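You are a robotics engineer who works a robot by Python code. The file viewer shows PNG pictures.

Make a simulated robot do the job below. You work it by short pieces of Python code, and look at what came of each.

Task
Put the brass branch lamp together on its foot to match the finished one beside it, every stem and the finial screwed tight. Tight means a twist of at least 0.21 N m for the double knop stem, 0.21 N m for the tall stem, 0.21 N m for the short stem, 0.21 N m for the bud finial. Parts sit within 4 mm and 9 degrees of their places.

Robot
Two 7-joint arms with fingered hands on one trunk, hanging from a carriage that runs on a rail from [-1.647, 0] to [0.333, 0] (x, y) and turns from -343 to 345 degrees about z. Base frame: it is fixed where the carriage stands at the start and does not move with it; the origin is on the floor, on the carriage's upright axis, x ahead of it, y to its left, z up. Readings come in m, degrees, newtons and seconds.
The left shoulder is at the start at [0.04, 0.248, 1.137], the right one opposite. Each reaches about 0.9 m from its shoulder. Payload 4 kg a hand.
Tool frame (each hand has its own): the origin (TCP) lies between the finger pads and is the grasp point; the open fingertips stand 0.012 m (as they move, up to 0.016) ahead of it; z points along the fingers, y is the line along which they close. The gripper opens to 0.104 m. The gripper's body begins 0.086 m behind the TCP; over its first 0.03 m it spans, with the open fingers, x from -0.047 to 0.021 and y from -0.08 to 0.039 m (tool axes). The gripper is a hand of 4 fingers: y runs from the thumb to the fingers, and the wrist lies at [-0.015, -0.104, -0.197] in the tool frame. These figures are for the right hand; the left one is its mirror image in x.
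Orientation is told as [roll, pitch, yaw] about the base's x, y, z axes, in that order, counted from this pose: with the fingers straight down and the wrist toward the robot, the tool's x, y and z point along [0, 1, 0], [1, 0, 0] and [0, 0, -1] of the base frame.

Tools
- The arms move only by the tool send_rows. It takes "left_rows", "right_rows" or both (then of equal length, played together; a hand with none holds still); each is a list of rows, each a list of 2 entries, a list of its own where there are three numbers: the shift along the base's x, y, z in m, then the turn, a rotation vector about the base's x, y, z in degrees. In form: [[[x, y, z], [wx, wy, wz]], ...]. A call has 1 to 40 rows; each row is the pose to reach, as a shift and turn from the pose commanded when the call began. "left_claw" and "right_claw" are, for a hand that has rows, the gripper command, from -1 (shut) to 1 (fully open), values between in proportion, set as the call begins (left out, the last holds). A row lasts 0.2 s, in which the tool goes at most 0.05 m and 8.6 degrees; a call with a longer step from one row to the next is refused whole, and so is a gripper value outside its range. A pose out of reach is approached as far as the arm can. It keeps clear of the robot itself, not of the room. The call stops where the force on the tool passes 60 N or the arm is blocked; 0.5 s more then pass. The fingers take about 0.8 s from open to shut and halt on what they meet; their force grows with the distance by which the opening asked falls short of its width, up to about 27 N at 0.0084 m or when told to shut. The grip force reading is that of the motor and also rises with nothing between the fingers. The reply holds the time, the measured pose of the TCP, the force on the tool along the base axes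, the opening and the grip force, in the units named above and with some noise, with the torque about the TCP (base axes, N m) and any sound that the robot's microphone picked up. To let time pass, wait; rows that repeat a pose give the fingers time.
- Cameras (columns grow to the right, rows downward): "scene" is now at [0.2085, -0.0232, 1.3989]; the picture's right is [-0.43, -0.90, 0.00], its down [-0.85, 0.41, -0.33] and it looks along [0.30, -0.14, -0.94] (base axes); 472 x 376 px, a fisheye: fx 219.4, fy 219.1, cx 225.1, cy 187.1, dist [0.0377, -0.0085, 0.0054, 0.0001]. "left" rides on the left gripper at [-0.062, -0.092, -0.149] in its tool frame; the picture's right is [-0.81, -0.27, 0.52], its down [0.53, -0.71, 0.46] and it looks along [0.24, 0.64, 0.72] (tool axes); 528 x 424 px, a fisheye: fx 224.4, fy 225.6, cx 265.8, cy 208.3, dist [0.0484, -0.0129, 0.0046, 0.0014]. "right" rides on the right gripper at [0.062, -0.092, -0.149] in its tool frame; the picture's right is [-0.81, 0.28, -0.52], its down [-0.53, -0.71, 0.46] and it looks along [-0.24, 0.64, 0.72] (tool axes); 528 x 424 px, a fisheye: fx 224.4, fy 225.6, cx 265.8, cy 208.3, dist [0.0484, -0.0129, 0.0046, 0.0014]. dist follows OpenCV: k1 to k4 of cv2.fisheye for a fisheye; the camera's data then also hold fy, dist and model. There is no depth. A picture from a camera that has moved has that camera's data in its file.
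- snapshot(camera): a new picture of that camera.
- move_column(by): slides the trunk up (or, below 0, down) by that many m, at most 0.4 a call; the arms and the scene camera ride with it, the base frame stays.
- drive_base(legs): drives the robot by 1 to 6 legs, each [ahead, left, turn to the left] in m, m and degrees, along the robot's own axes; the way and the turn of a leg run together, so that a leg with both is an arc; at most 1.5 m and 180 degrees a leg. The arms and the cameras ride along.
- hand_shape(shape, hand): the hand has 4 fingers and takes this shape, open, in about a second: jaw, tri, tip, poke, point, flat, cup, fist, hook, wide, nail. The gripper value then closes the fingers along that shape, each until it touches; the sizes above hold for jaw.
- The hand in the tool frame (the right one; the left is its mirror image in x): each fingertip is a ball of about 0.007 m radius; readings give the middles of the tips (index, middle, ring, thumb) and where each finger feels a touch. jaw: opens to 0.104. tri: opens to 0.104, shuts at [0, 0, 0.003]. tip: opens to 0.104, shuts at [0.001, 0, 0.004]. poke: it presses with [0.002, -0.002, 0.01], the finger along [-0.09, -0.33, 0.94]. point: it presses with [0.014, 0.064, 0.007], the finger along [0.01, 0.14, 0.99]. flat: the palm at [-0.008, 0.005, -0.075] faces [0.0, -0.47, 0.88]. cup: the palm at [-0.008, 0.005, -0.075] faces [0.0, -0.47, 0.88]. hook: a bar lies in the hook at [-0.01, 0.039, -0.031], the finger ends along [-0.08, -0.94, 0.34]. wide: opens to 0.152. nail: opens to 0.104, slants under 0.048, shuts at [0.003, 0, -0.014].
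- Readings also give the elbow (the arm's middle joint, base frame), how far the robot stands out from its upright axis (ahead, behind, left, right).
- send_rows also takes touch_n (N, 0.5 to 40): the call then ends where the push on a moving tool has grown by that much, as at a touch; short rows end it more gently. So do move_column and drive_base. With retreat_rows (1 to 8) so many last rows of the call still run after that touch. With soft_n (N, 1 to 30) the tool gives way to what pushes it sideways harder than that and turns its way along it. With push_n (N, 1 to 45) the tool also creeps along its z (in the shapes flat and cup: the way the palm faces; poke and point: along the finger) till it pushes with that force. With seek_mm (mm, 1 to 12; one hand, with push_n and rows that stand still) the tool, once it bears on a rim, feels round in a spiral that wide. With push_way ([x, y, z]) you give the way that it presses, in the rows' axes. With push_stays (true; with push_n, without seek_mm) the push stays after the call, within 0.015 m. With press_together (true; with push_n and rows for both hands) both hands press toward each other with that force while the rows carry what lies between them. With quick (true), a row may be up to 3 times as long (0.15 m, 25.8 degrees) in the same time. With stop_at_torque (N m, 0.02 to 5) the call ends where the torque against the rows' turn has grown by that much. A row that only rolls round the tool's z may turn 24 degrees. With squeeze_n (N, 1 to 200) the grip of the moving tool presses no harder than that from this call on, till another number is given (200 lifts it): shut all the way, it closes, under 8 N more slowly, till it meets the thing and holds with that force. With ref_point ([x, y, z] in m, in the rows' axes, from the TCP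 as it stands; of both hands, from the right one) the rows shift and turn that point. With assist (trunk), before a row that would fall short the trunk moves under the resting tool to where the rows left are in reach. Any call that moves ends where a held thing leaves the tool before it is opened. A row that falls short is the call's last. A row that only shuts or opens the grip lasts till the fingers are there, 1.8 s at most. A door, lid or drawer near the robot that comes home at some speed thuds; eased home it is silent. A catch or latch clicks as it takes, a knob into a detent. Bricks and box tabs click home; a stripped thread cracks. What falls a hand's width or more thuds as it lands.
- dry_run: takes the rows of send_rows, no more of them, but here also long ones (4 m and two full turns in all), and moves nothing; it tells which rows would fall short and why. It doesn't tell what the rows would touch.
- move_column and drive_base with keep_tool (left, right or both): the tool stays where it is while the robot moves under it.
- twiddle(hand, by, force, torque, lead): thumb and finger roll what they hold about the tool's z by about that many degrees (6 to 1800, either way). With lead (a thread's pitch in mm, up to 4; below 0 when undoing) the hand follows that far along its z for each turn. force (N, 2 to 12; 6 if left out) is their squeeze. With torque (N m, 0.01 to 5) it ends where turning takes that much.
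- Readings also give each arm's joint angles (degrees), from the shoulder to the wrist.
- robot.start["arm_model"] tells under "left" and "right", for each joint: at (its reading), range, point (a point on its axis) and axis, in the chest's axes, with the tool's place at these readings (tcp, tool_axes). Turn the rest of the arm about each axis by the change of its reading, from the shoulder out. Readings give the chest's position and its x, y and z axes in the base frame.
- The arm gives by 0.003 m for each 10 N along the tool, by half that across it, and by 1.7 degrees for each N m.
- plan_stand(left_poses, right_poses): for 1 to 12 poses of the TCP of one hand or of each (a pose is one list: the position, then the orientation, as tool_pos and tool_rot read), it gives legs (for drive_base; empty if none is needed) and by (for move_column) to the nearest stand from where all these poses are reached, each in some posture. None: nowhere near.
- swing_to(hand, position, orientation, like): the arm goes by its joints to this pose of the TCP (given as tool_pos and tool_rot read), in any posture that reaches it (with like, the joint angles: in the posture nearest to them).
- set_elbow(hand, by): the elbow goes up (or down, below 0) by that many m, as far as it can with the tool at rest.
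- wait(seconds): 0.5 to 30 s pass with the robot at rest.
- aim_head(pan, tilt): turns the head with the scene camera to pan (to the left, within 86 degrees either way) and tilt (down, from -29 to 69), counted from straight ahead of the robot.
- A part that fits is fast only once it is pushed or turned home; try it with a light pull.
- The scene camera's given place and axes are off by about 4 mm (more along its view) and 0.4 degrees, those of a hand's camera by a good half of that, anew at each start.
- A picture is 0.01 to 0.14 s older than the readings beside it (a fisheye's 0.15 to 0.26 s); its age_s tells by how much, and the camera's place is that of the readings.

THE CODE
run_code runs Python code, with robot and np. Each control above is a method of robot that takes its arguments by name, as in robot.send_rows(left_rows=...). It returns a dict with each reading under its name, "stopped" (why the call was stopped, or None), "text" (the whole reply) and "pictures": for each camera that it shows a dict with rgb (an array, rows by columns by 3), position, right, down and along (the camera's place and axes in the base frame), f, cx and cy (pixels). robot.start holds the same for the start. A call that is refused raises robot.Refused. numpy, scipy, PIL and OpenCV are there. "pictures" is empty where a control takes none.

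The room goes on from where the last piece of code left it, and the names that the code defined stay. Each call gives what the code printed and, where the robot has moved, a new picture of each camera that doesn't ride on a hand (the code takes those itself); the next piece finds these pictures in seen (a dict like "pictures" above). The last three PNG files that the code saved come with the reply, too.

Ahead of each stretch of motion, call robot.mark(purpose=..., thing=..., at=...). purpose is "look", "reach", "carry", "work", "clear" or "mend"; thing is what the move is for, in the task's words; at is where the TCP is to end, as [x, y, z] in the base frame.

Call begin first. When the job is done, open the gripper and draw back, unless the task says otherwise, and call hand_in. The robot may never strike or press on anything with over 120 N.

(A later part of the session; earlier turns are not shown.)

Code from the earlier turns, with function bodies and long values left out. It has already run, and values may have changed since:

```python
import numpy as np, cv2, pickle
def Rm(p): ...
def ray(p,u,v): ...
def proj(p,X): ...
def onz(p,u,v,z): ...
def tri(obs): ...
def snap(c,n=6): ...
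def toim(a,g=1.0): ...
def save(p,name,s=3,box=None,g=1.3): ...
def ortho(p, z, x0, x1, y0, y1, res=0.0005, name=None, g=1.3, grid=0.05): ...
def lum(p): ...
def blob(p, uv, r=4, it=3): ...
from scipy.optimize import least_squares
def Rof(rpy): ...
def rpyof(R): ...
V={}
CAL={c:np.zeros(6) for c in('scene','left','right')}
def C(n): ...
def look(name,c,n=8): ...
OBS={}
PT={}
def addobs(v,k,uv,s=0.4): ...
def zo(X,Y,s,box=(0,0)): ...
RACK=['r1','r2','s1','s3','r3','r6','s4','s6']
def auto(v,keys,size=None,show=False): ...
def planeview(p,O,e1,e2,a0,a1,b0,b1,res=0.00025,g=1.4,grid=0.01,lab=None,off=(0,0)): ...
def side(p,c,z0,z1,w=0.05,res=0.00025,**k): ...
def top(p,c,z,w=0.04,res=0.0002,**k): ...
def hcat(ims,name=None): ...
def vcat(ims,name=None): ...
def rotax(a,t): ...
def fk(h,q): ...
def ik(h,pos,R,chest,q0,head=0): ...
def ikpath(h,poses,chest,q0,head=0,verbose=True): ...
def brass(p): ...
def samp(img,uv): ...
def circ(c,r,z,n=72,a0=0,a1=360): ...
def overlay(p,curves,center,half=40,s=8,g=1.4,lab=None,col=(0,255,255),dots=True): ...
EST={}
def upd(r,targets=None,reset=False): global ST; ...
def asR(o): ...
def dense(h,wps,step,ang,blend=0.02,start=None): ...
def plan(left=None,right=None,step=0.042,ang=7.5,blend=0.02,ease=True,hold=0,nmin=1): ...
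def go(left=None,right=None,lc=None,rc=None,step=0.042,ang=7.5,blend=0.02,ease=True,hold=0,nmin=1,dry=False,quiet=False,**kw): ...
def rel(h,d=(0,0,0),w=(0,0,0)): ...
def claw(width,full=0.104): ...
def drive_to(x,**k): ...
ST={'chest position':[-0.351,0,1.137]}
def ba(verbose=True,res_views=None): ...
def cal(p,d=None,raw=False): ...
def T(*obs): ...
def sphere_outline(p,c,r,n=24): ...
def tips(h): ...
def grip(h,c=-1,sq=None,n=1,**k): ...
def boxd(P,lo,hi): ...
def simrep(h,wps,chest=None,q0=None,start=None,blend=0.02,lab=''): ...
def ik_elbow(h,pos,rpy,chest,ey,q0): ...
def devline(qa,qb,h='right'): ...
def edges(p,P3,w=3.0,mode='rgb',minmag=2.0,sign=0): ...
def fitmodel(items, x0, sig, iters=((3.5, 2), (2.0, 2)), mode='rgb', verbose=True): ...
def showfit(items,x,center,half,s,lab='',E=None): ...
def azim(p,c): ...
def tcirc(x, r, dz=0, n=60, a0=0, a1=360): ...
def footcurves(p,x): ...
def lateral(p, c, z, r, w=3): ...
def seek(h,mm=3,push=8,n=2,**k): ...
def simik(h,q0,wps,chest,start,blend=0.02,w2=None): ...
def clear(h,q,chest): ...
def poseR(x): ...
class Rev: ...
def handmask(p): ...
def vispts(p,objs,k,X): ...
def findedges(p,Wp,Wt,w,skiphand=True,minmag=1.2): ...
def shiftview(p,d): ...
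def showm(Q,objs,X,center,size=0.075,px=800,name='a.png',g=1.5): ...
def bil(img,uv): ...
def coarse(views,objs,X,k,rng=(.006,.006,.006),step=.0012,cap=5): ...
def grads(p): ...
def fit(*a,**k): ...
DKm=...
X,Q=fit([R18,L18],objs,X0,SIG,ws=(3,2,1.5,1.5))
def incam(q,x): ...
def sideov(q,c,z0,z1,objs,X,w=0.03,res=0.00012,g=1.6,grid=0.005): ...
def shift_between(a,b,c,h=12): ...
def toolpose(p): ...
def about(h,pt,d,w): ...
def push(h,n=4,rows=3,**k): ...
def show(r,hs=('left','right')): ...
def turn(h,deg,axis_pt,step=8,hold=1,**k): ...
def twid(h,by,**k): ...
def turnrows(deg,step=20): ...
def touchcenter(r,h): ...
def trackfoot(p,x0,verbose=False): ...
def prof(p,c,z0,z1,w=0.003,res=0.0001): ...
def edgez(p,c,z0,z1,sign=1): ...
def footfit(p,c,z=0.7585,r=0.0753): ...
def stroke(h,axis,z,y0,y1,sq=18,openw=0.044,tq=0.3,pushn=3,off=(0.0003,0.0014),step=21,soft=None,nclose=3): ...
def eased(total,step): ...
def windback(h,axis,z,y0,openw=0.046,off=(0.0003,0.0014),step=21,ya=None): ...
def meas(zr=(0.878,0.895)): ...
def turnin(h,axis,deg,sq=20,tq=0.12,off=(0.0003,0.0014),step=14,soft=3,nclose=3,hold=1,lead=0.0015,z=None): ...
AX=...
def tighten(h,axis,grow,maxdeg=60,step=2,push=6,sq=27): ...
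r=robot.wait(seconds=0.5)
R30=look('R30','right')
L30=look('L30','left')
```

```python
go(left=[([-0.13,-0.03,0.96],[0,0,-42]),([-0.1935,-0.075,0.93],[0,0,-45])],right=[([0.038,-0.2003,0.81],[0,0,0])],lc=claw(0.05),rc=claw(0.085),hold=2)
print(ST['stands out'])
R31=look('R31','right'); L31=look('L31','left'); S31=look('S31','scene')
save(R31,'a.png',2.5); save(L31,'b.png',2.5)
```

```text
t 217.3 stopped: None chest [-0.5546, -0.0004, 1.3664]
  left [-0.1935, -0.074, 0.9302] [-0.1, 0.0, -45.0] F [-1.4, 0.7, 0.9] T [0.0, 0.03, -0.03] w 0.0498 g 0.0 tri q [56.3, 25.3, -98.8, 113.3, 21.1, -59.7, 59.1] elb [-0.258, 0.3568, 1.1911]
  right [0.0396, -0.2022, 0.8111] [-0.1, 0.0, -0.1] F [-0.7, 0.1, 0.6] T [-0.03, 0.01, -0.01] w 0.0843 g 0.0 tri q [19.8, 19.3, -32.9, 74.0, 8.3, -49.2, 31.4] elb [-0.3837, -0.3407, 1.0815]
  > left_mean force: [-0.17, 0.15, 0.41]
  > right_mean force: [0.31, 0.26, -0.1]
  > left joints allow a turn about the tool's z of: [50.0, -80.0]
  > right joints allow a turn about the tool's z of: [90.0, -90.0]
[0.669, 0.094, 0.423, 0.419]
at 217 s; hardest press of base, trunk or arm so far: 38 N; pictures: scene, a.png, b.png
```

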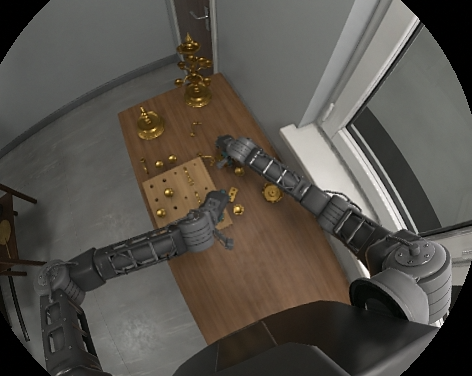

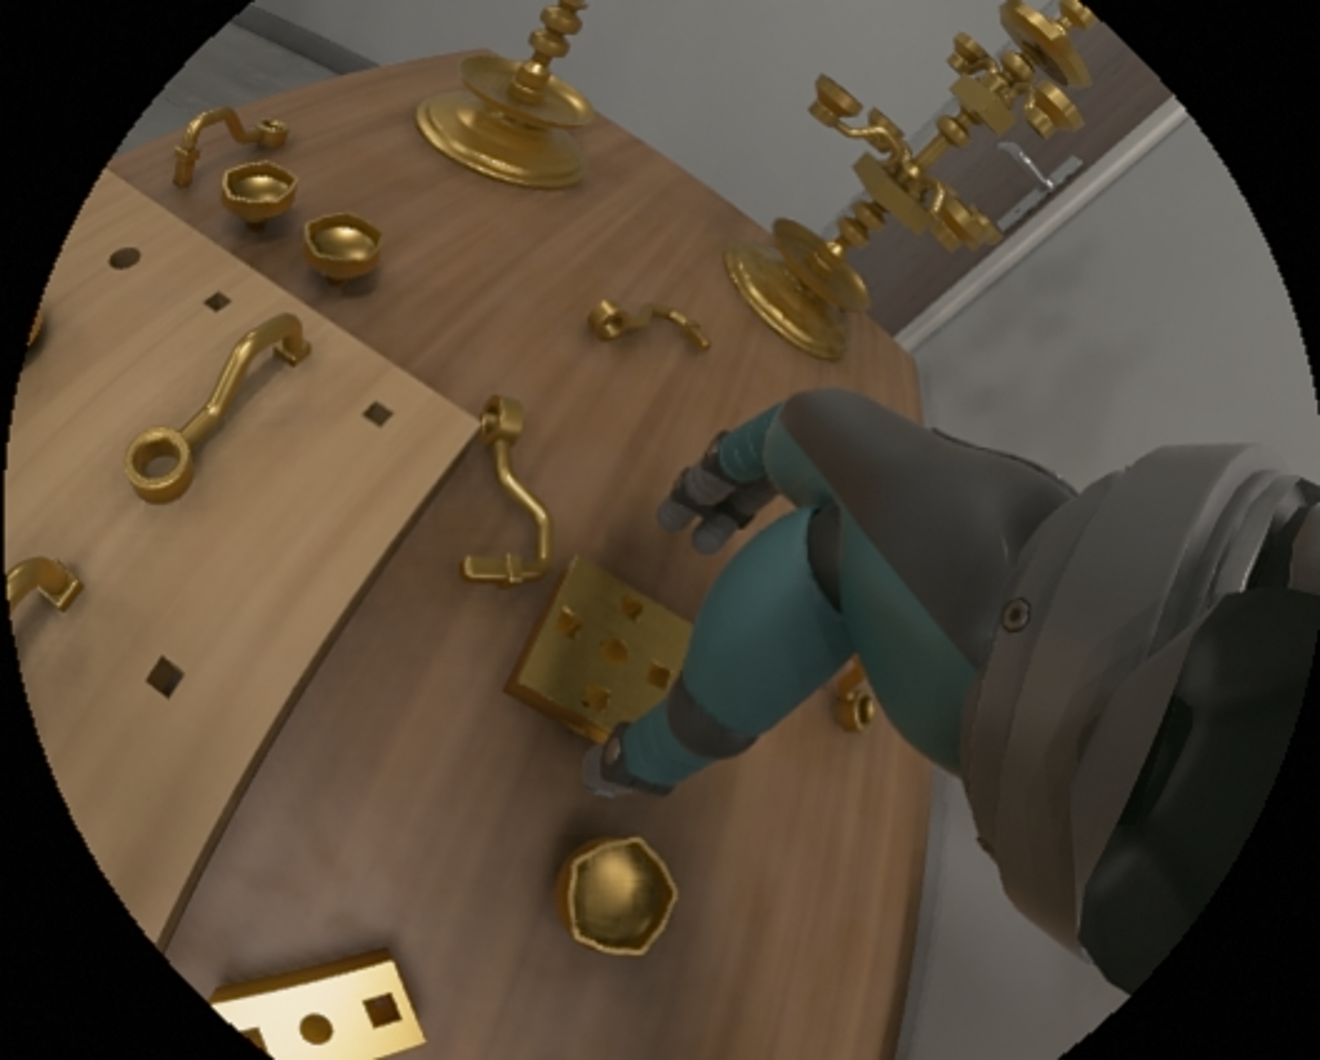

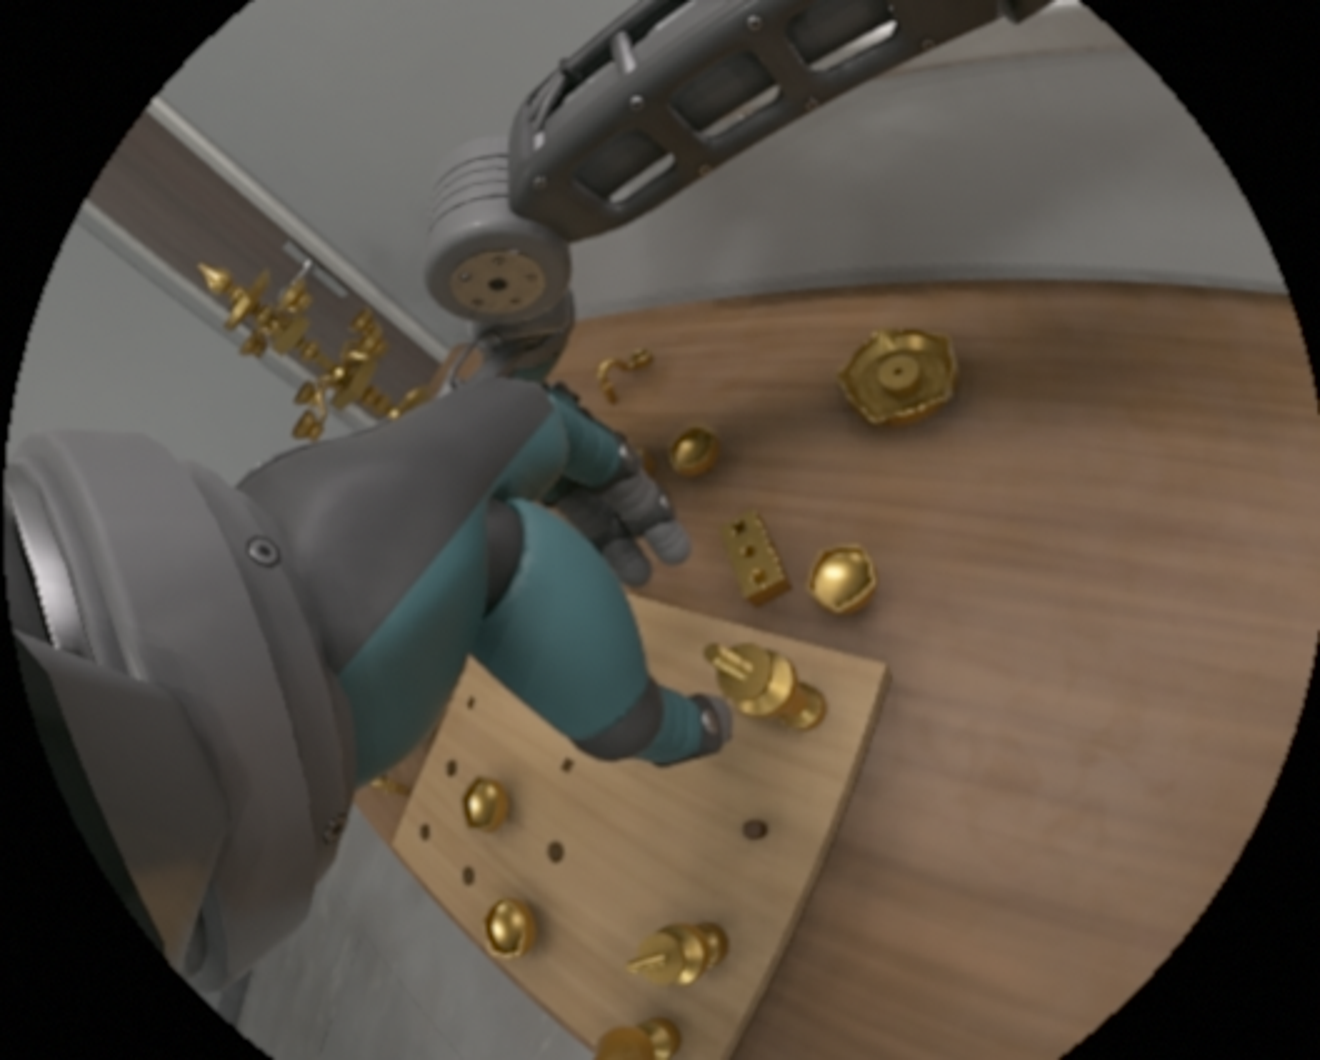

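```python
SETTLED={'S0','L0','R0','S4','S5','L8','S8','S9','L9','L10','R31','L31','S31'}
def ba(verbose=True,res_views=None):
    ks=sorted({k for v,k in OBS}); cams=['scene','left','right']; vs=sorted({v for v,k in OBS}); n0=18+3*len(ks)
    byv={v:[k for (vv,k) in OBS if vv==v] for v in vs}
    UV={v:np.array([OBS[(v,k)][0] for k in byv[v]]) for v in vs}; SG={v:np.array([[OBS[(v,k)][1]] for k in byv[v]]) for v in vs}
    IDX={v:[ks.index(k) for k in byv[v]] for v in vs}; P0=np.array([PT[k] for k in ks]); rk=[i for i,k in enumerate(ks) if k in RACK]
    def res(x):
        cl={c:x[6*i:6*i+6] for i,c in enumerate(cams)}; P=x[18:n0].reshape(-1,3); r=[]
        for j,v in enumerate(vs):
            dv=x[n0+6*j:n0+6*j+6]; q=cal(V[v],cl[V[v]['cam']]+dv); st=v in SETTLED
            r.append(((proj(q,P[IDX[v]])-UV[v])/SG[v]).ravel()); r.append(dv[:3]/(.0008 if st else .003)); r.append(dv[3:]/np.radians(.1 if st else .2))
        for c in cams:
            f=1 if c=='scene' else .6
            r+=[cl[c][:3]/(np.array([.003,.003,.005])*f),cl[c][3:]/(np.radians(.35)*f)]
        r.append((P[rk,2]-P[rk,2].mean())/.0002); r.append(((P-P0)/.1).ravel())
        return np.concatenate(r)
    x0=np.concatenate([CAL[c] for c in cams]+[PT[k] for k in ks]+[V[v].get('dv',np.zeros(6)) for v in vs])
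    s=least_squares(res,x0,loss='soft_l1',x_scale=.001,f_scale=1.5,max_nfev=15)
    for i,c in enumerate(cams): CAL[c]=s.x[6*i:6*i+6]
    for i,k in enumerate(ks): PT[k]=s.x[18+3*i:21+3*i]
    for j,v in enumerate(vs): V[v]['dv']=s.x[n0+6*j:n0+6*j+6]
    sd=np.sqrt(np.diag(np.linalg.inv(s.jac.T@s.jac)))
    for i,c in enumerate(cams): print(c,np.round(CAL[c][:3]*1e3,1),np.round(np.degrees(CAL[c][3:]),2),'sd',np.round(sd[6*i:6*i+3]*1e3,1),np.round(np.degrees(sd[6*i+3:6*i+6]),2))
    print('; '.join('%s %s'%(k,PT[k]) for k in ks)); print('sd r2',np.round(sd[18+3*ks.index('r2'):21+3*ks.index('r2')]*1e3,1))
    for v in (res_views or vs): print(v,np.round(V[v]['dv'][:3]*1e3,1),np.round(np.degrees(V[v]['dv'][3:]),2),'maxres',np.round(np.abs(proj(C(v),np.array([PT[k] for k in byv[v]]))-UV[v]).max(),2))
CAL_OLD={k:v.copy() for k,v in CAL.items()}
print(auto('R31',['r2','s1','s3','s6','g0','gA']),auto('L31',['r1','r2','s1','r3','r6','s4','g0','gA','gB']),auto('S31',['r1','r2','s1','r3','r6','s4']))
addobs('L31','k1',zo(886,662,2.5),.5)
ba(res_views=['R31','L31','S31','L10','R10','R8','L4','L5','R1','R2','S1','S2'])
R31=C('R31');L31=C('L31')
hcat([top(R31,(0.038,-0.2),0.777,0.05,0.00015),sideov(L31,(-0.1935,-0.075),0.75,0.92,{},X,res=0.00017),sideov(C('L5'),(-0.1935,-0.075),0.75,0.92,{},X,res=0.00017)],'a.png'); print(azim(L31,(-0.1935,-0.075)),azim(C('L5'),(-0.1935,-0.075)))
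```

```text
['r2', 's1', 's3', 's6', 'gA'] ['r1', 'r2', 's1', 'r3', 'r6', 's4', 'g0', 'gA'] ['r1', 'r2', 's1', 'r3', 'r6', 's4']
scene [-0.2 -0.   6.8] [-0.29 -0.4  -0.06] sd [2.  2.1 2.4] [0.16 0.15 0.11]
left [0.2 0.5 1.3] [-0.14  0.   -0.18] sd [1.2 1.3 2. ] [0.11 0.11 0.1 ]
right [ 0.6 -0.2 -4.5] [ 0.15 -0.14 -0.2 ] sd [1.3 1.3 2.1] [0.13 0.15 0.12]
g0 [-0.1185 -0.1595  0.7773]; gA [-0.105  -0.1746  0.778 ]; gB [-0.1323 -0.1444  0.777 ]; h0 [ 0.0394 -0.1997  0.7778]; hA [ 0.0602 -0.1997  0.7787]; hB [ 0.0388 -0.1785  0.78  ]; hC [ 0.018  -0.2009  0.7759]; hD [ 0.0388 -0.221   0.7778]; k1 [-0.2258 -0.1104  0.7823]; r1 [0.0586 0.1301 0.7822]; r2 [0.0587 0.0702 0.7822]; r3 [-0.0064  0.13    0.7822]; r6 [-0.0715  0.07    0.7822]; s1 [0.0689 0.0153 0.7823]; s3 [ 0.069  -0.0746  0.7823]; s4 [-0.0513  0.0151  0.7823]; s6 [-0.0511 -0.075   0.7823]; tc [0.5622 0.1877 0.7557]; tray [ 0.1988 -0.2766  0.7698]
sd r2 [1.3 1.2 2. ]
R31 [ 0.2  0.1 -0.2] [ 0.02 -0.02 -0.01] maxres 0.06
L31 [ 0.2  0.4 -0. ] [-0.02  0.05 -0.01] maxres 0.56
S31 [ 0.1  0.  -0. ] [-0.01  0.01 -0.01] maxres 0.13
L10 [ 0.  -0.7  0.1] [ 0.03  0.   -0.04] maxres 0.13
R10 [-1.8 -0.2  0.1] [-0.04  0.01  0.05] maxres 0.29
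R8 [ 0.9 -1.3 -0.4] [0.05 0.02 0.09] maxres 0.35
L4 [-2.6  1.  -0.3] [ 0.01 -0.02  0.06] maxres 0.15
L5 [-0.9  0.5 -1.5] [-0.01 -0.02  0.  ] maxres 0.08
R1 [ 0.5 -3.1  0.3] [ 0.03 -0.05 -0.09] maxres 0.51
R2 [-0.9  0.3 -0. ] [ 0.04 -0.05 -0.07] maxres 0.22
S1 [-0.5 -1.9 -0.4] [ 0.05 -0.06  0.01] maxres 0.7
S2 [ 1.2  0.4 -1.4] [-0.02 -0.   -0.06] maxres 0.55
168.39799913048128 139.81490597736084
at 217 s; hardest press of base, trunk or arm so far: 38 N; pictures: a.png
```

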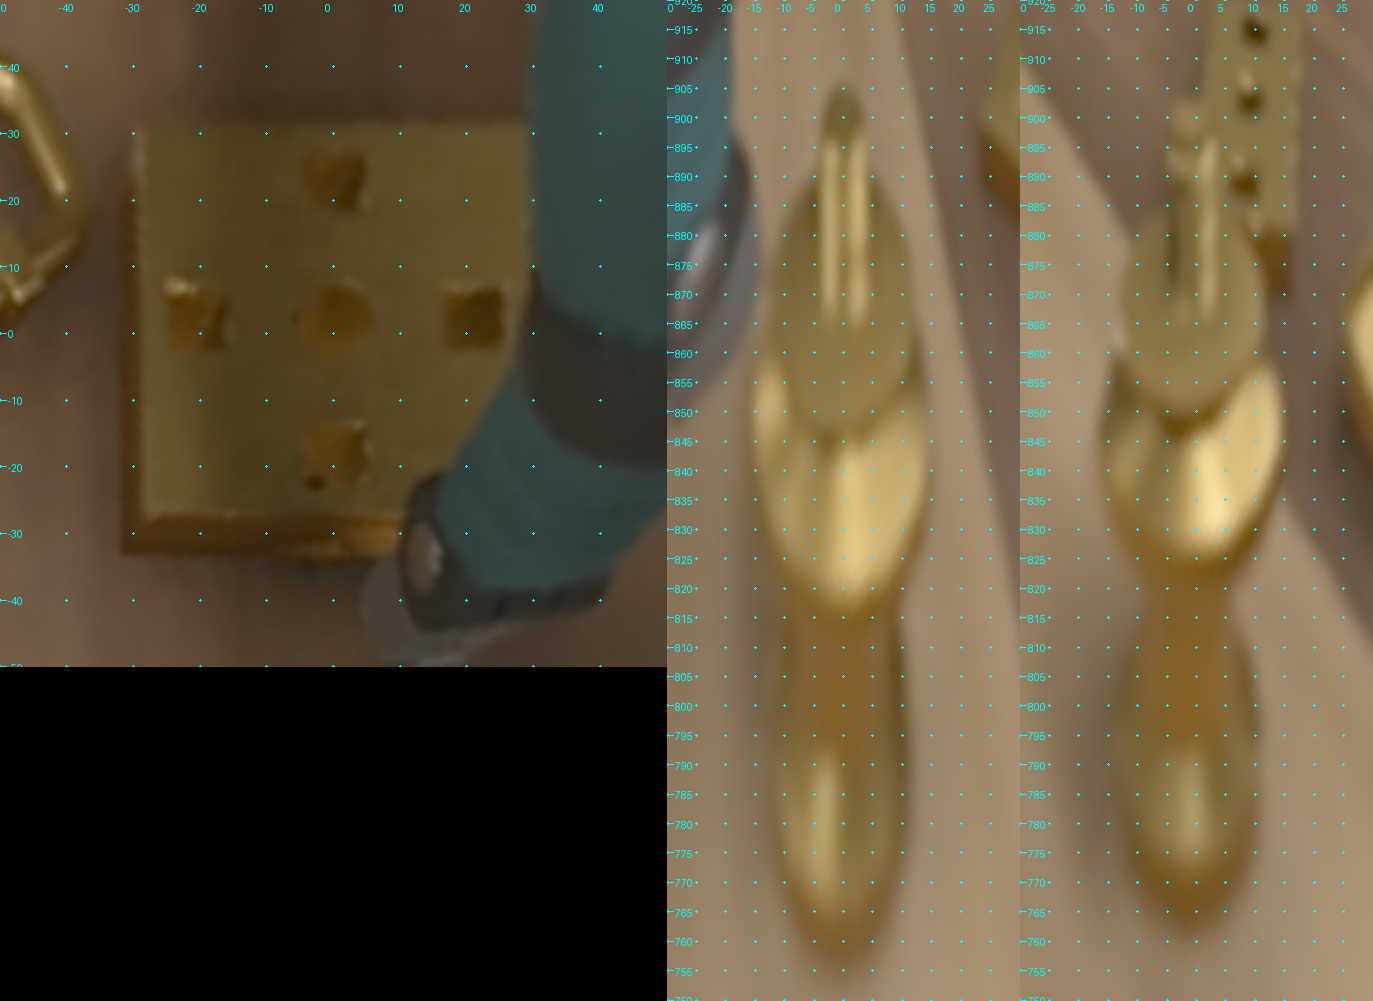

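```python
yd=Rof([0,0,-45])[:,1]
go(left=[(np.array([-0.1927,-0.0748,0.8495])-0.001*yd,[0,0,-45])],right=[([0.040,-0.2005,0.772],[0,0,0])],step=0.03,hold=1)
r=robot.send_rows(left_rows=[[[0,0,0],[0,0,0]]],right_rows=[[[0,0,0],[0,0,0]]],left_claw=-1,right_claw=-1,squeeze_n=7); upd(r); show(r); print(r['left_fingertips'],r['right_fingertips'],r['stands out'])
R32=look('R32','right'); L32=look('L32','left')
hcat([overlay(R32,[],EST['right'][0],65,6,lab='R'),overlay(L32,[],EST['left'][0],65,6,lab='L')],'a.png')
```

```text
t 219.2 stopped: None chest [-0.5546, -0.0003, 1.3662]
  left [-0.1927, -0.0754, 0.8497] [-0.1, 0.1, -45.0] F [0.4, 0.7, -0.2] T [0.03, 0.03, -0.01] w 0.0498 g 0.1 tri q [49.8, 22.7, -101.7, 102.0, 13.5, -51.3, 60.5] elb [-0.2777, 0.3423, 1.1615]
  right [0.0407, -0.2017, 0.7725] [-0.1, -0.1, 0.0] F [-0.1, -0.7, 0.5] T [-0.03, -0.05, -0.05] w 0.0843 g 0.1 tri q [20.9, 16.6, -33.5, 65.3, 6.7, -42.8, 31.4] elb [-0.3803, -0.3286, 1.078]
  > left joints allow a turn about the tool's z of: [50.0, -110.0]
  > right joints allow a turn about the tool's z of: [80.0, -70.0]
t 221.3 stopped: None chest [-0.5546, -0.0004, 1.3662]
  left [-0.193, -0.0751, 0.8498] [-0.1, 0.0, -45.0] F [1.7, -0.6, 0.0] T [-0.02, -0.04, 0.0] w 0.0262 g 5.8 tri q [49.8, 22.8, -101.7, 102.1, 13.4, -51.3, 60.5] elb [-0.2794, 0.3444, 1.1622]
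  right [0.0404, -0.2018, 0.7725] [-0.1, 0.0, 0.0] F [0.5, 0.4, 0.2] T [0.0, 0.02, 0.02] w 0.0526 g 7.2 tri q [20.9, 16.6, -33.5, 65.4, 6.8, -42.9, 31.4] elb [-0.3803, -0.3286, 1.078]
  > left_mean force: [0.31, -0.08, -0.01]
  > left_touch: [[-0.0057, 0.0144, 0.0039], [0.0062, 0.0141, 0.0039], -, [0.0005, -0.0147, 0.0014]]
  > right_mean force: [-0.02, 0.04, 0.16]
  > right_touch: [[0.0078, 0.0268, 0.0039], [-0.0096, 0.0272, 0.0036], -, [0.0, -0.0306, 0.0033]]
  > left joints allow a turn about the tool's z of: [50.0, -110.0]
  > right joints allow a turn about the tool's z of: [80.0, -70.0]
[[-0.0094, 0.0183, 0.0044], [0.0091, 0.018, 0.004], [0.0251, -0.0073, -0.0616], [0.0001, -0.0216, 0.0031]] [[0.0076, 0.0323, 0.0036], [-0.0089, 0.0321, 0.0041], [-0.0246, -0.0075, -0.0612], [0.0002, -0.0364, 0.0033]] [0.662, 0.094, 0.411, 0.403]
at 221 s; hardest press of base, trunk or arm so far: 38 N; pictures: scene, a.png
```

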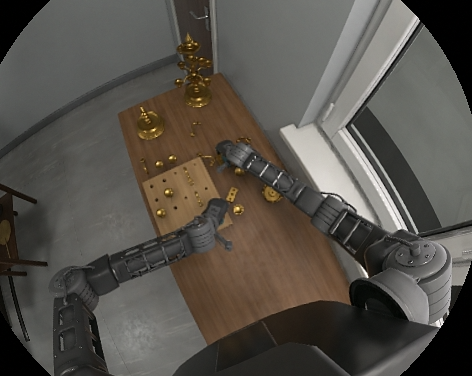

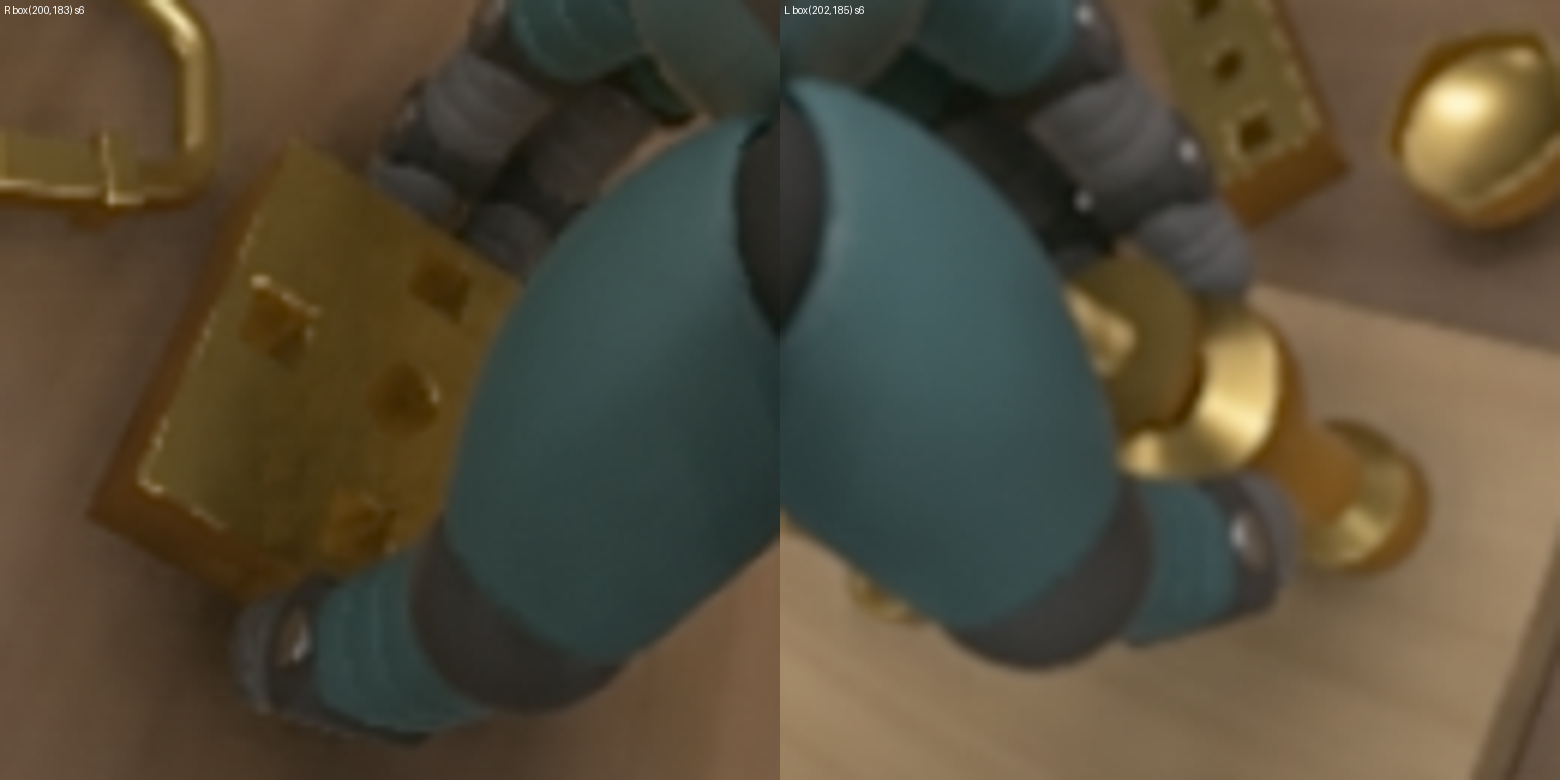

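```python
robot.mark(purpose="carry",thing="square hub and tall stem",at=[0.37,0.04,0.90])
WL=[([-0.193,-0.075,0.93],[0,0,-45]),([-0.10,0.07,0.94],[0,0,-50]),([0.0,0.21,0.905],[0,0,-55])]
WR=[([0.040,-0.2,0.86],[0,0,0]),([0.035,-0.035,0.955],[0,0,20])]
simrep('left',WL); simrep('right',WR)
r=go(left=WL,right=WR,lc=-1,rc=-1,squeeze_n=24,hold=2,blend=0.03,step=0.036); print(r['stands out'],r['left_fingertips'],r['right_fingertips'])
q=np.array(r['right_joint angles']); print([np.round(clear('right',q,np.array([x,0,1.366])),3) for x in(-0.45,-0.35,-0.27)])
```

```text
left clr wall/table/lamp [0.347 0.088 0.562] end elbow [-0.296  0.476  1.285] q [  72.   50. -106.   85.  100.  -25.  -31.] margin j4 30
 right clr wall/table/lamp [0.027 0.08  0.327] end elbow [-0.334 -0.298  1.099] q [ 30.  12. -40.  88.  16. -68.  21.] margin j2 35
t 224.9 stopped: None chest [-0.5555, -0.0002, 1.3663]
  left [-0.0008, 0.2109, 0.9041] [0.3, 0.2, -55.0] F [0.3, -0.2, -3.0] T [-0.04, 0.03, -0.01] w 0.0213 g 24.0 tri q [73.3, 49.9, -108.4, 85.8, 100.5, -23.7, -30.3] elb [-0.2933, 0.4745, 1.289]
  right [0.0342, -0.0336, 0.9534] [0.1, 0.1, 19.9] F [0.5, 0.2, -5.9] T [-0.01, -0.02, 0.02] w 0.0462 g 23.8 tri q [30.0, 11.6, -40.7, 87.2, 15.4, -68.3, 20.9] elb [-0.3378, -0.2934, 1.0991]
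  > left_mean force: [-0.11, 0.33, -2.71]
  > left_touch: [[-0.006, 0.013, 0.0041], [0.0078, 0.0145, 0.0049], -, [-0.0001, -0.0148, 0.0027]]
  > right_mean force: [0.01, -0.02, -4.99]
  > right_touch: [[0.009, 0.0272, 0.0038], [-0.0092, 0.0267, 0.0042], -, [-0.0001, -0.031, 0.0038]]
  > left joints allow a turn about the tool's z of: [140.0, 0.0]
  > right joints allow a turn about the tool's z of: [90.0, -100.0]
[0.657, 0.094, 0.554, 0.37] [[-0.0085, 0.0167, 0.0036], [0.0098, 0.0169, 0.0035], [0.0256, -0.0042, -0.0647], [0.0004, -0.0185, 0.0016]] [[0.009, 0.0315, 0.0043], [-0.009, 0.0314, 0.0035], [-0.025, -0.0042, -0.0649], [0.0009, -0.0356, 0.003]]
[array([0.069, 0.186, 0.275]), array([0.069, 0.189, 0.188]), array([0.069, 0.189, 0.124])]
at 225 s; hardest press of base, trunk or arm so far: 38 N; pictures: scene
```

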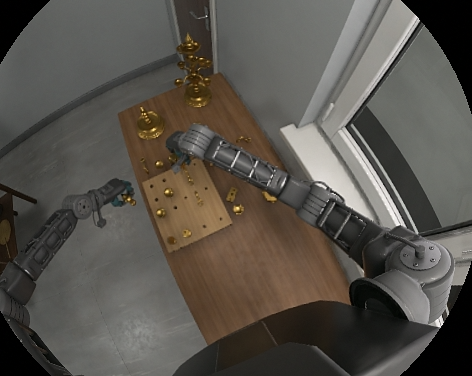

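```python
r=robot.move_column(by=0.045); upd(r,reset=True)
drive_to(-0.21)
AX=np.array([0.3706,0.0396])
Rt=Rof([0,0,20]); hubT=np.array([AX[0],AX[1],0.945])-Rt@np.array([0.0008,-0.0019,0])
simrep('right',[(hubT,[0,0,20])])
WL=[([0.335,0.205,0.89],[0,0,-62])]
r=go(right=[(hubT+[0,-0.01,0.02],[0,0,20]),(hubT,[0,0,20])],left=WL,hold=2,step=0.03); print(r['stands out'])
R33=look('R33','right'); L33=look('L33','left')
hcat([overlay(R33,[],EST['right'][0]-[0,0,0.05],100,4.5,lab='R'),overlay(L33,[],EST['right'][0]-[0,0,0.04],75,6,lab='L')],'a.png'); print(azim(L33,AX),azim(R33,AX))
```

```text
t 228.7 stopped: None chest [-0.2081, 0.0002, 1.4112]
  left [0.3462, 0.2108, 0.9477] [-0.2, 0.0, -54.9] F [-0.1, -0.3, -2.5] T [0.0, 0.02, 0.01] w 0.0209 g 24.2 tri q [73.6, 49.7, -109.0, 85.5, 102.6, -23.5, -31.9] elb [0.0556, 0.4793, 1.3371]
  right [0.3806, -0.0346, 0.9988] [0.1, 0.1, 19.8] F [-0.9, 0.1, -5.2] T [-0.01, -0.02, -0.01] w 0.0462 g 24.5 tri q [30.4, 12.1, -41.4, 87.2, 15.8, -68.2, 21.4] elb [0.0114, -0.2981, 1.1444]
  > left_touch: [[-0.0076, 0.0128, 0.0033], [0.0075, 0.014, 0.0041], -, [-0.0001, -0.015, 0.003]]
  > right_touch: [[0.0086, 0.027, 0.0034], [-0.0093, 0.0271, 0.004], -, [-0.0002, -0.0309, 0.0028]]
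 right clr wall/table/lamp [0.077 0.231 0.11 ] end elbow [ 0.015 -0.243  1.141] q [ 30.   3. -46.  75.   8. -61.  27.] margin j2 26
t 230.5 stopped: None chest [-0.2078, 0.0001, 1.4115]
  left [0.3348, 0.2036, 0.8916] [-0.1, -0.1, -61.9] F [-0.4, 0.2, -2.5] T [-0.03, -0.01, -0.01] w 0.0211 g 24.3 tri q [62.4, 45.5, -101.2, 76.5, 111.1, -25.7, -52.0] elb [0.0542, 0.4592, 1.2918]
  right [0.373, 0.0399, 0.946] [0.1, 0.1, 19.8] F [0.0, 0.8, -4.7] T [-0.02, -0.01, -0.01] w 0.0461 g 23.6 tri q [32.3, 3.8, -49.1, 74.3, 9.3, -60.8, 28.8] elb [0.0189, -0.2453, 1.148]
  > left_mean force: [0.04, 0.13, -2.63]
  > left_touch: [[-0.0075, 0.0135, 0.0045], [0.007, 0.014, 0.0037], -, [0.0001, -0.0149, 0.0028]]
  > right_mean force: [0.19, 0.3, -4.99]
  > right_touch: [[0.0093, 0.0279, 0.0039], [-0.0086, 0.027, 0.0038], -, [-0.0009, -0.0306, 0.0032]]
  > left joints allow a turn about the tool's z of: [80.0, 0.0]
  > right joints allow a turn about the tool's z of: [60.0, -80.0]
[0.648, 0.094, 0.532, 0.325]
121.31227221585085 166.26008451929061
at 231 s; hardest press of base, trunk or arm so far: 38 N; pictures: scene, a.png
```

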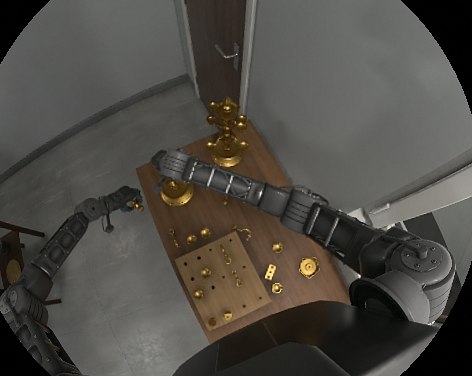

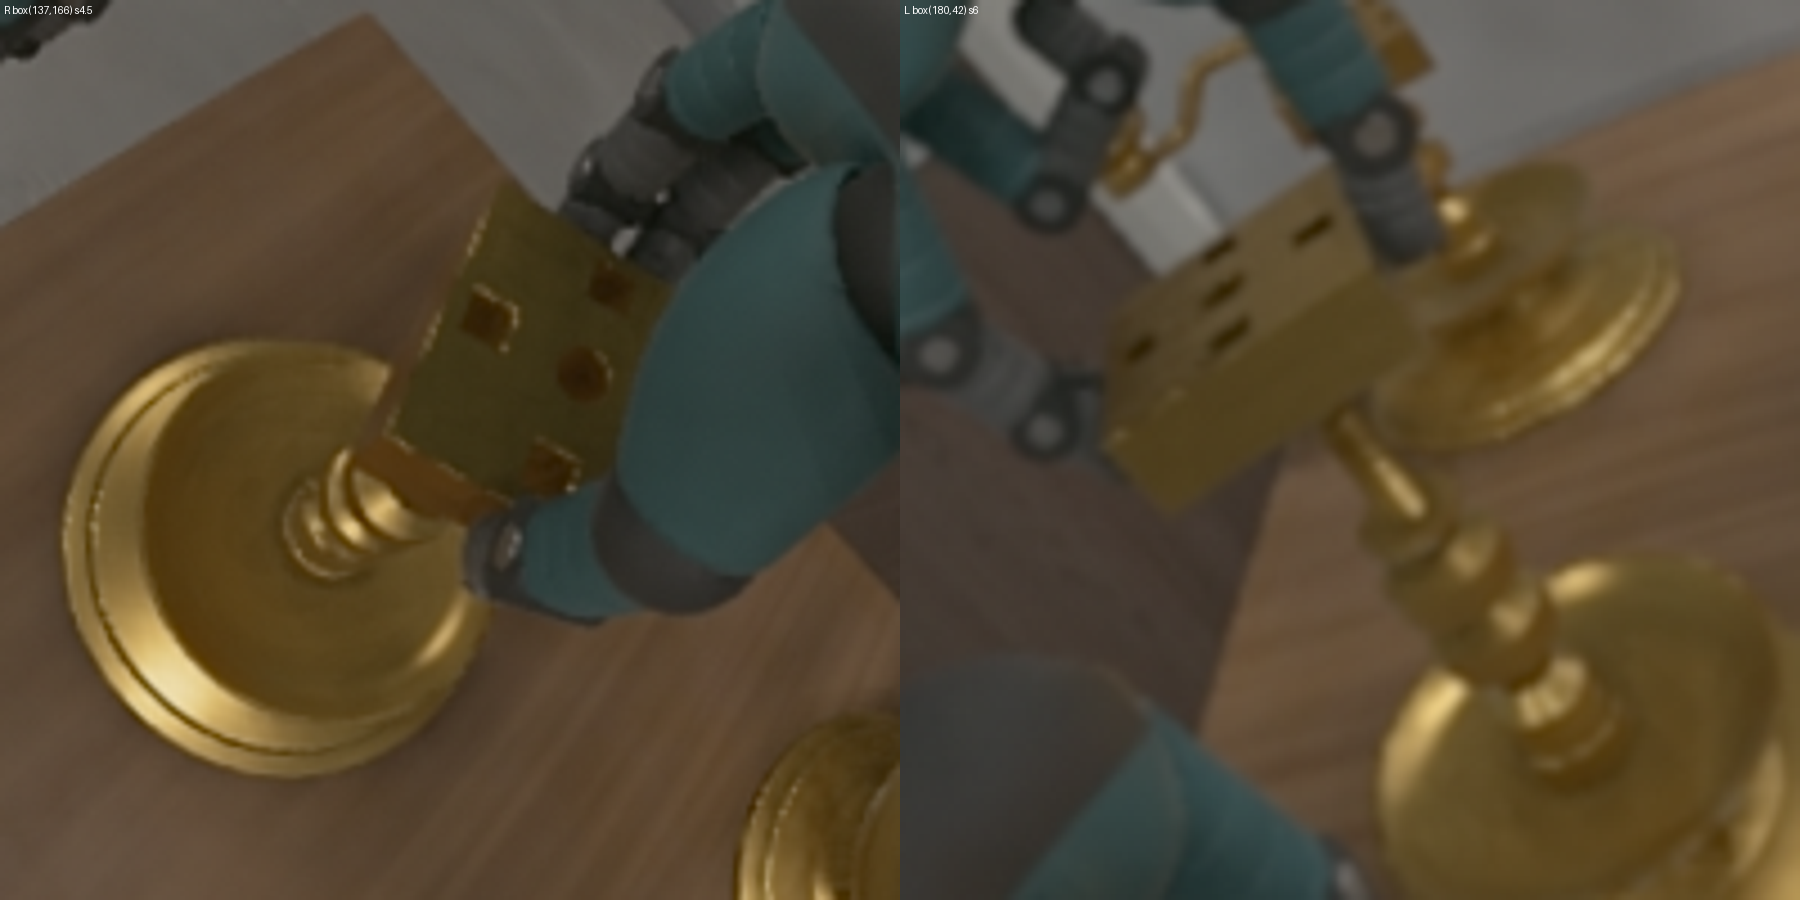

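```python
class Box:
    def __init__(s,hx,hy,h,sq=(),rd=()):
        s.hx,s.hy,s.h=hx/1e3,hy/1e3,h/1e3; s.sq=sq; s.rd=rd
    def inside(s,X,m=0.0004): return (np.abs(X[...,0])<s.hx-m)&(np.abs(X[...,1])<s.hy-m)&(X[...,2]>m)&(X[...,2]<s.h-m)
    def pts(s,cam):
        P=[];Tn=[]
        def seg(a,b):
            a=np.array(a,float);b=np.array(b,float);L=np.linalg.norm(b-a);n=max(2,int(L/0.002)); t=(np.arange(n)+.5)/n
            P.append(a+t[:,None]*(b-a));Tn.append(np.tile((b-a)/L,(n,1)))
        c=[(-s.hx,-s.hy),(s.hx,-s.hy),(s.hx,s.hy),(-s.hx,s.hy)]
        for i in range(4):
            for z in(0,s.h): seg((*c[i],z),(*c[(i+1)%4],z))
            seg((*c[i],0),(*c[i],s.h))
        for x,y,a in np.array(s.sq).reshape(-1,3)/1e3:
            c=[(x-a,y-a),(x+a,y-a),(x+a,y+a),(x-a,y+a)]
            for i in range(4): seg((*c[i],s.h),(*c[(i+1)%4],s.h))
        for x,y,r in np.array(s.rd).reshape(-1,3)/1e3:
            t=np.linspace(0,2*np.pi,16,endpoint=False); P.append(np.stack([x+r*np.cos(t),y+r*np.sin(t),s.h+0*t],1)); Tn.append(np.stack([-np.sin(t),np.cos(t),0*t],1))
        return np.vstack(P),np.vstack(Tn)
HUBm=Box(29.2,29.2,20.5,[(21,0,4.5),(-21,0,4.5),(0,21,4.5),(0,-21,4.5)],[(0,0,5.5)])
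objs={'hub':HUBm,'dk':DKm}
X0={'hub':[AX[0],AX[1],0.930,0,0,np.radians(20)],'dk':[AX[0],AX[1],0.811]}
vw=[R33,L33]
X0=coarse(vw,objs,X0,'hub',(.004,)*3,.001); X0=coarse(vw,objs,X0,'dk',(.004,)*3,.001)
X,Q=fit(vw,objs,X0,{'hub':[.003]*3+[.05]*3,'dk':[.003]*3},ws=(3,2,1.5,1.5))
showm(Q,objs,X,np.array([*AX,0.9]),0.075,900)
hcat([sideov(q,X['dk'][:2],0.79,0.98,objs,X,res=0.00018,w=0.045) for q in Q],'b.png'); print((X['hub']-X['dk'])[:3]*1e3)
```

```text
hub [0.3724 0.0382 0.9306] tilt [-2.   0.2 19.1] sd [0.8 0.8 0.8] [0.4 0.3 0.3]
  dk [0.3703 0.0396 0.8126] tilt [-0.  0. -0.] sd [0.8 0.8 0.9] [0. 0. 0.]
  pts [(0, 'hub', 176, 0.39), (0, 'dk', 116, 0.37), (1, 'hub', 218, 0.35), (1, 'dk', 227, 0.46)]
[  2.0982  -1.3858 118.0587]
at 231 s; hardest press of base, trunk or arm so far: 38 N; pictures: a.png, b.png
```

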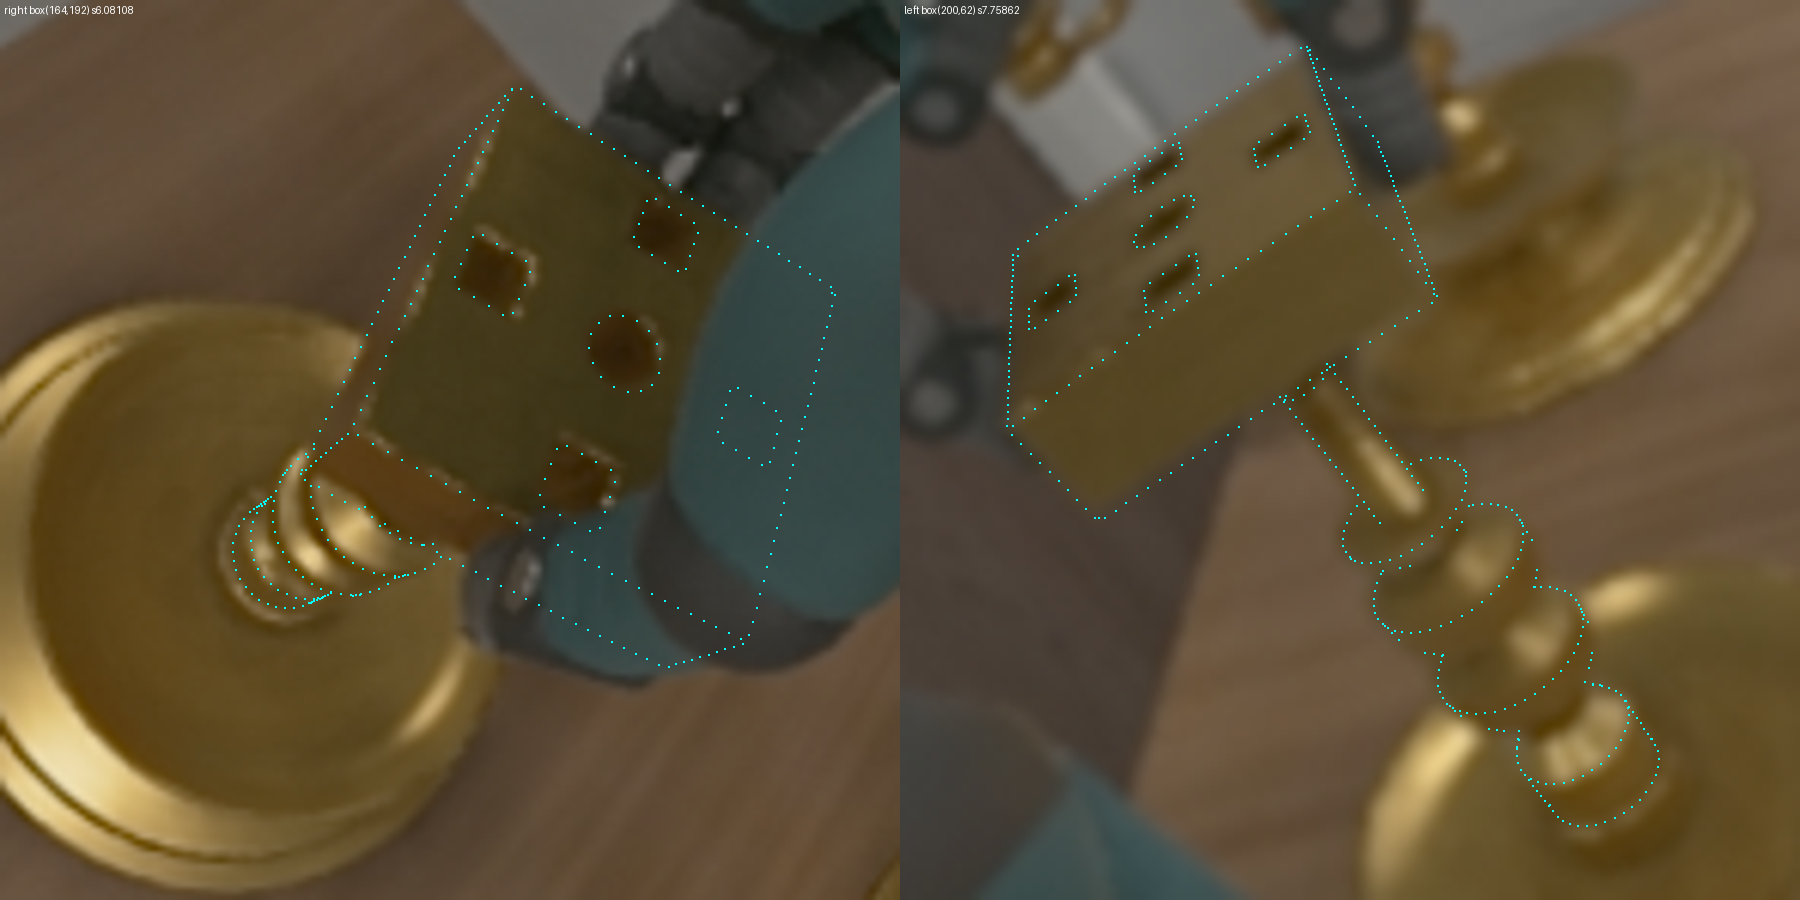

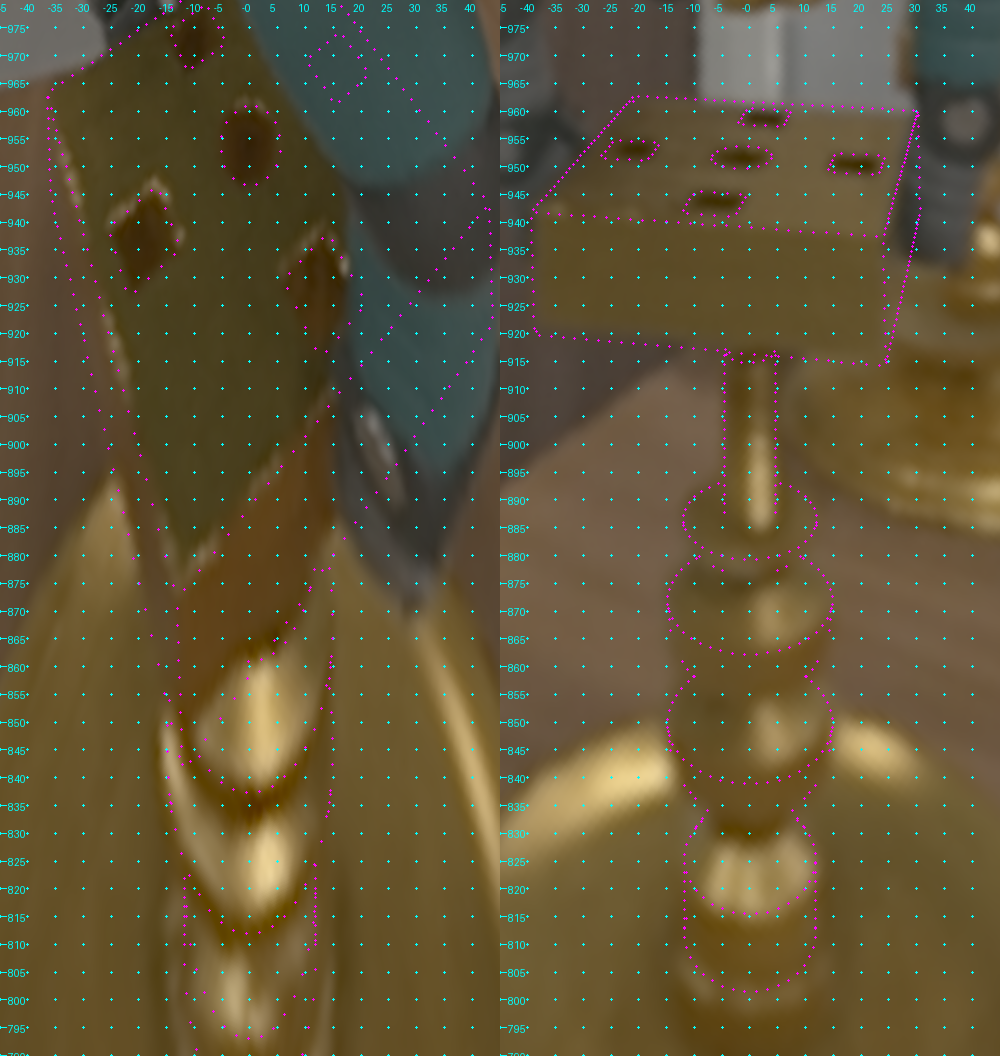

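```python
print(X if isinstance(X,dict) else type(X)); print(objs.keys())
R34=look('R34','right'); L34=look('L34','left')
print(R34['position'],L34['position'],azim(R34,AX),azim(L34,AX))
objs={'dk':DKm,'hub':HUBm}
X0={'dk':[0.3703,0.0396,0.8126,0,0,0],'hub':[0.3724,0.0382,0.9306,np.radians(-2),0,np.radians(19.1)]}
SIG={'dk':[.002,.002,.002,.003,.003],'hub':[.003,.003,.003,.05,.05,.05]}
X,Q=fit([R34,L34],objs,X0,SIG,ws=(2.5,2,1.5,1.5))
hcat([sideov(q,AX,0.86,0.97,objs,X,w=0.055,res=0.00015) for q in Q],'a.png')
```

```text
{'hub': array([ 0.3724,  0.0382,  0.9306, -0.0346,  0.004 ,  0.3329]), 'dk': array([ 0.3703,  0.0396,  0.8126, -0.    ,  0.    , -0.    ])}
dict_keys(['hub', 'dk'])
[0.2643 0.0656 1.0977] [0.2386 0.2565 1.0398] 166.26008451929061 121.31227221585085
  dk [0.3701 0.0396 0.8129] tilt [-0.1  0.2  0. ] sd [0.8 0.8 0.9] [0.2 0.1 0. ]
  hub [0.3721 0.0381 0.931 ] tilt [-2.4  0.5 18.9] sd [0.8 0.7 0.7] [0.4 0.3 0.3]
  pts [(0, 'dk', 114, 0.38), (0, 'hub', 177, 0.38), (1, 'dk', 231, 0.48), (1, 'hub', 210, 0.4)]
at 231 s; hardest press of base, trunk or arm so far: 38 N; pictures: a.png
```

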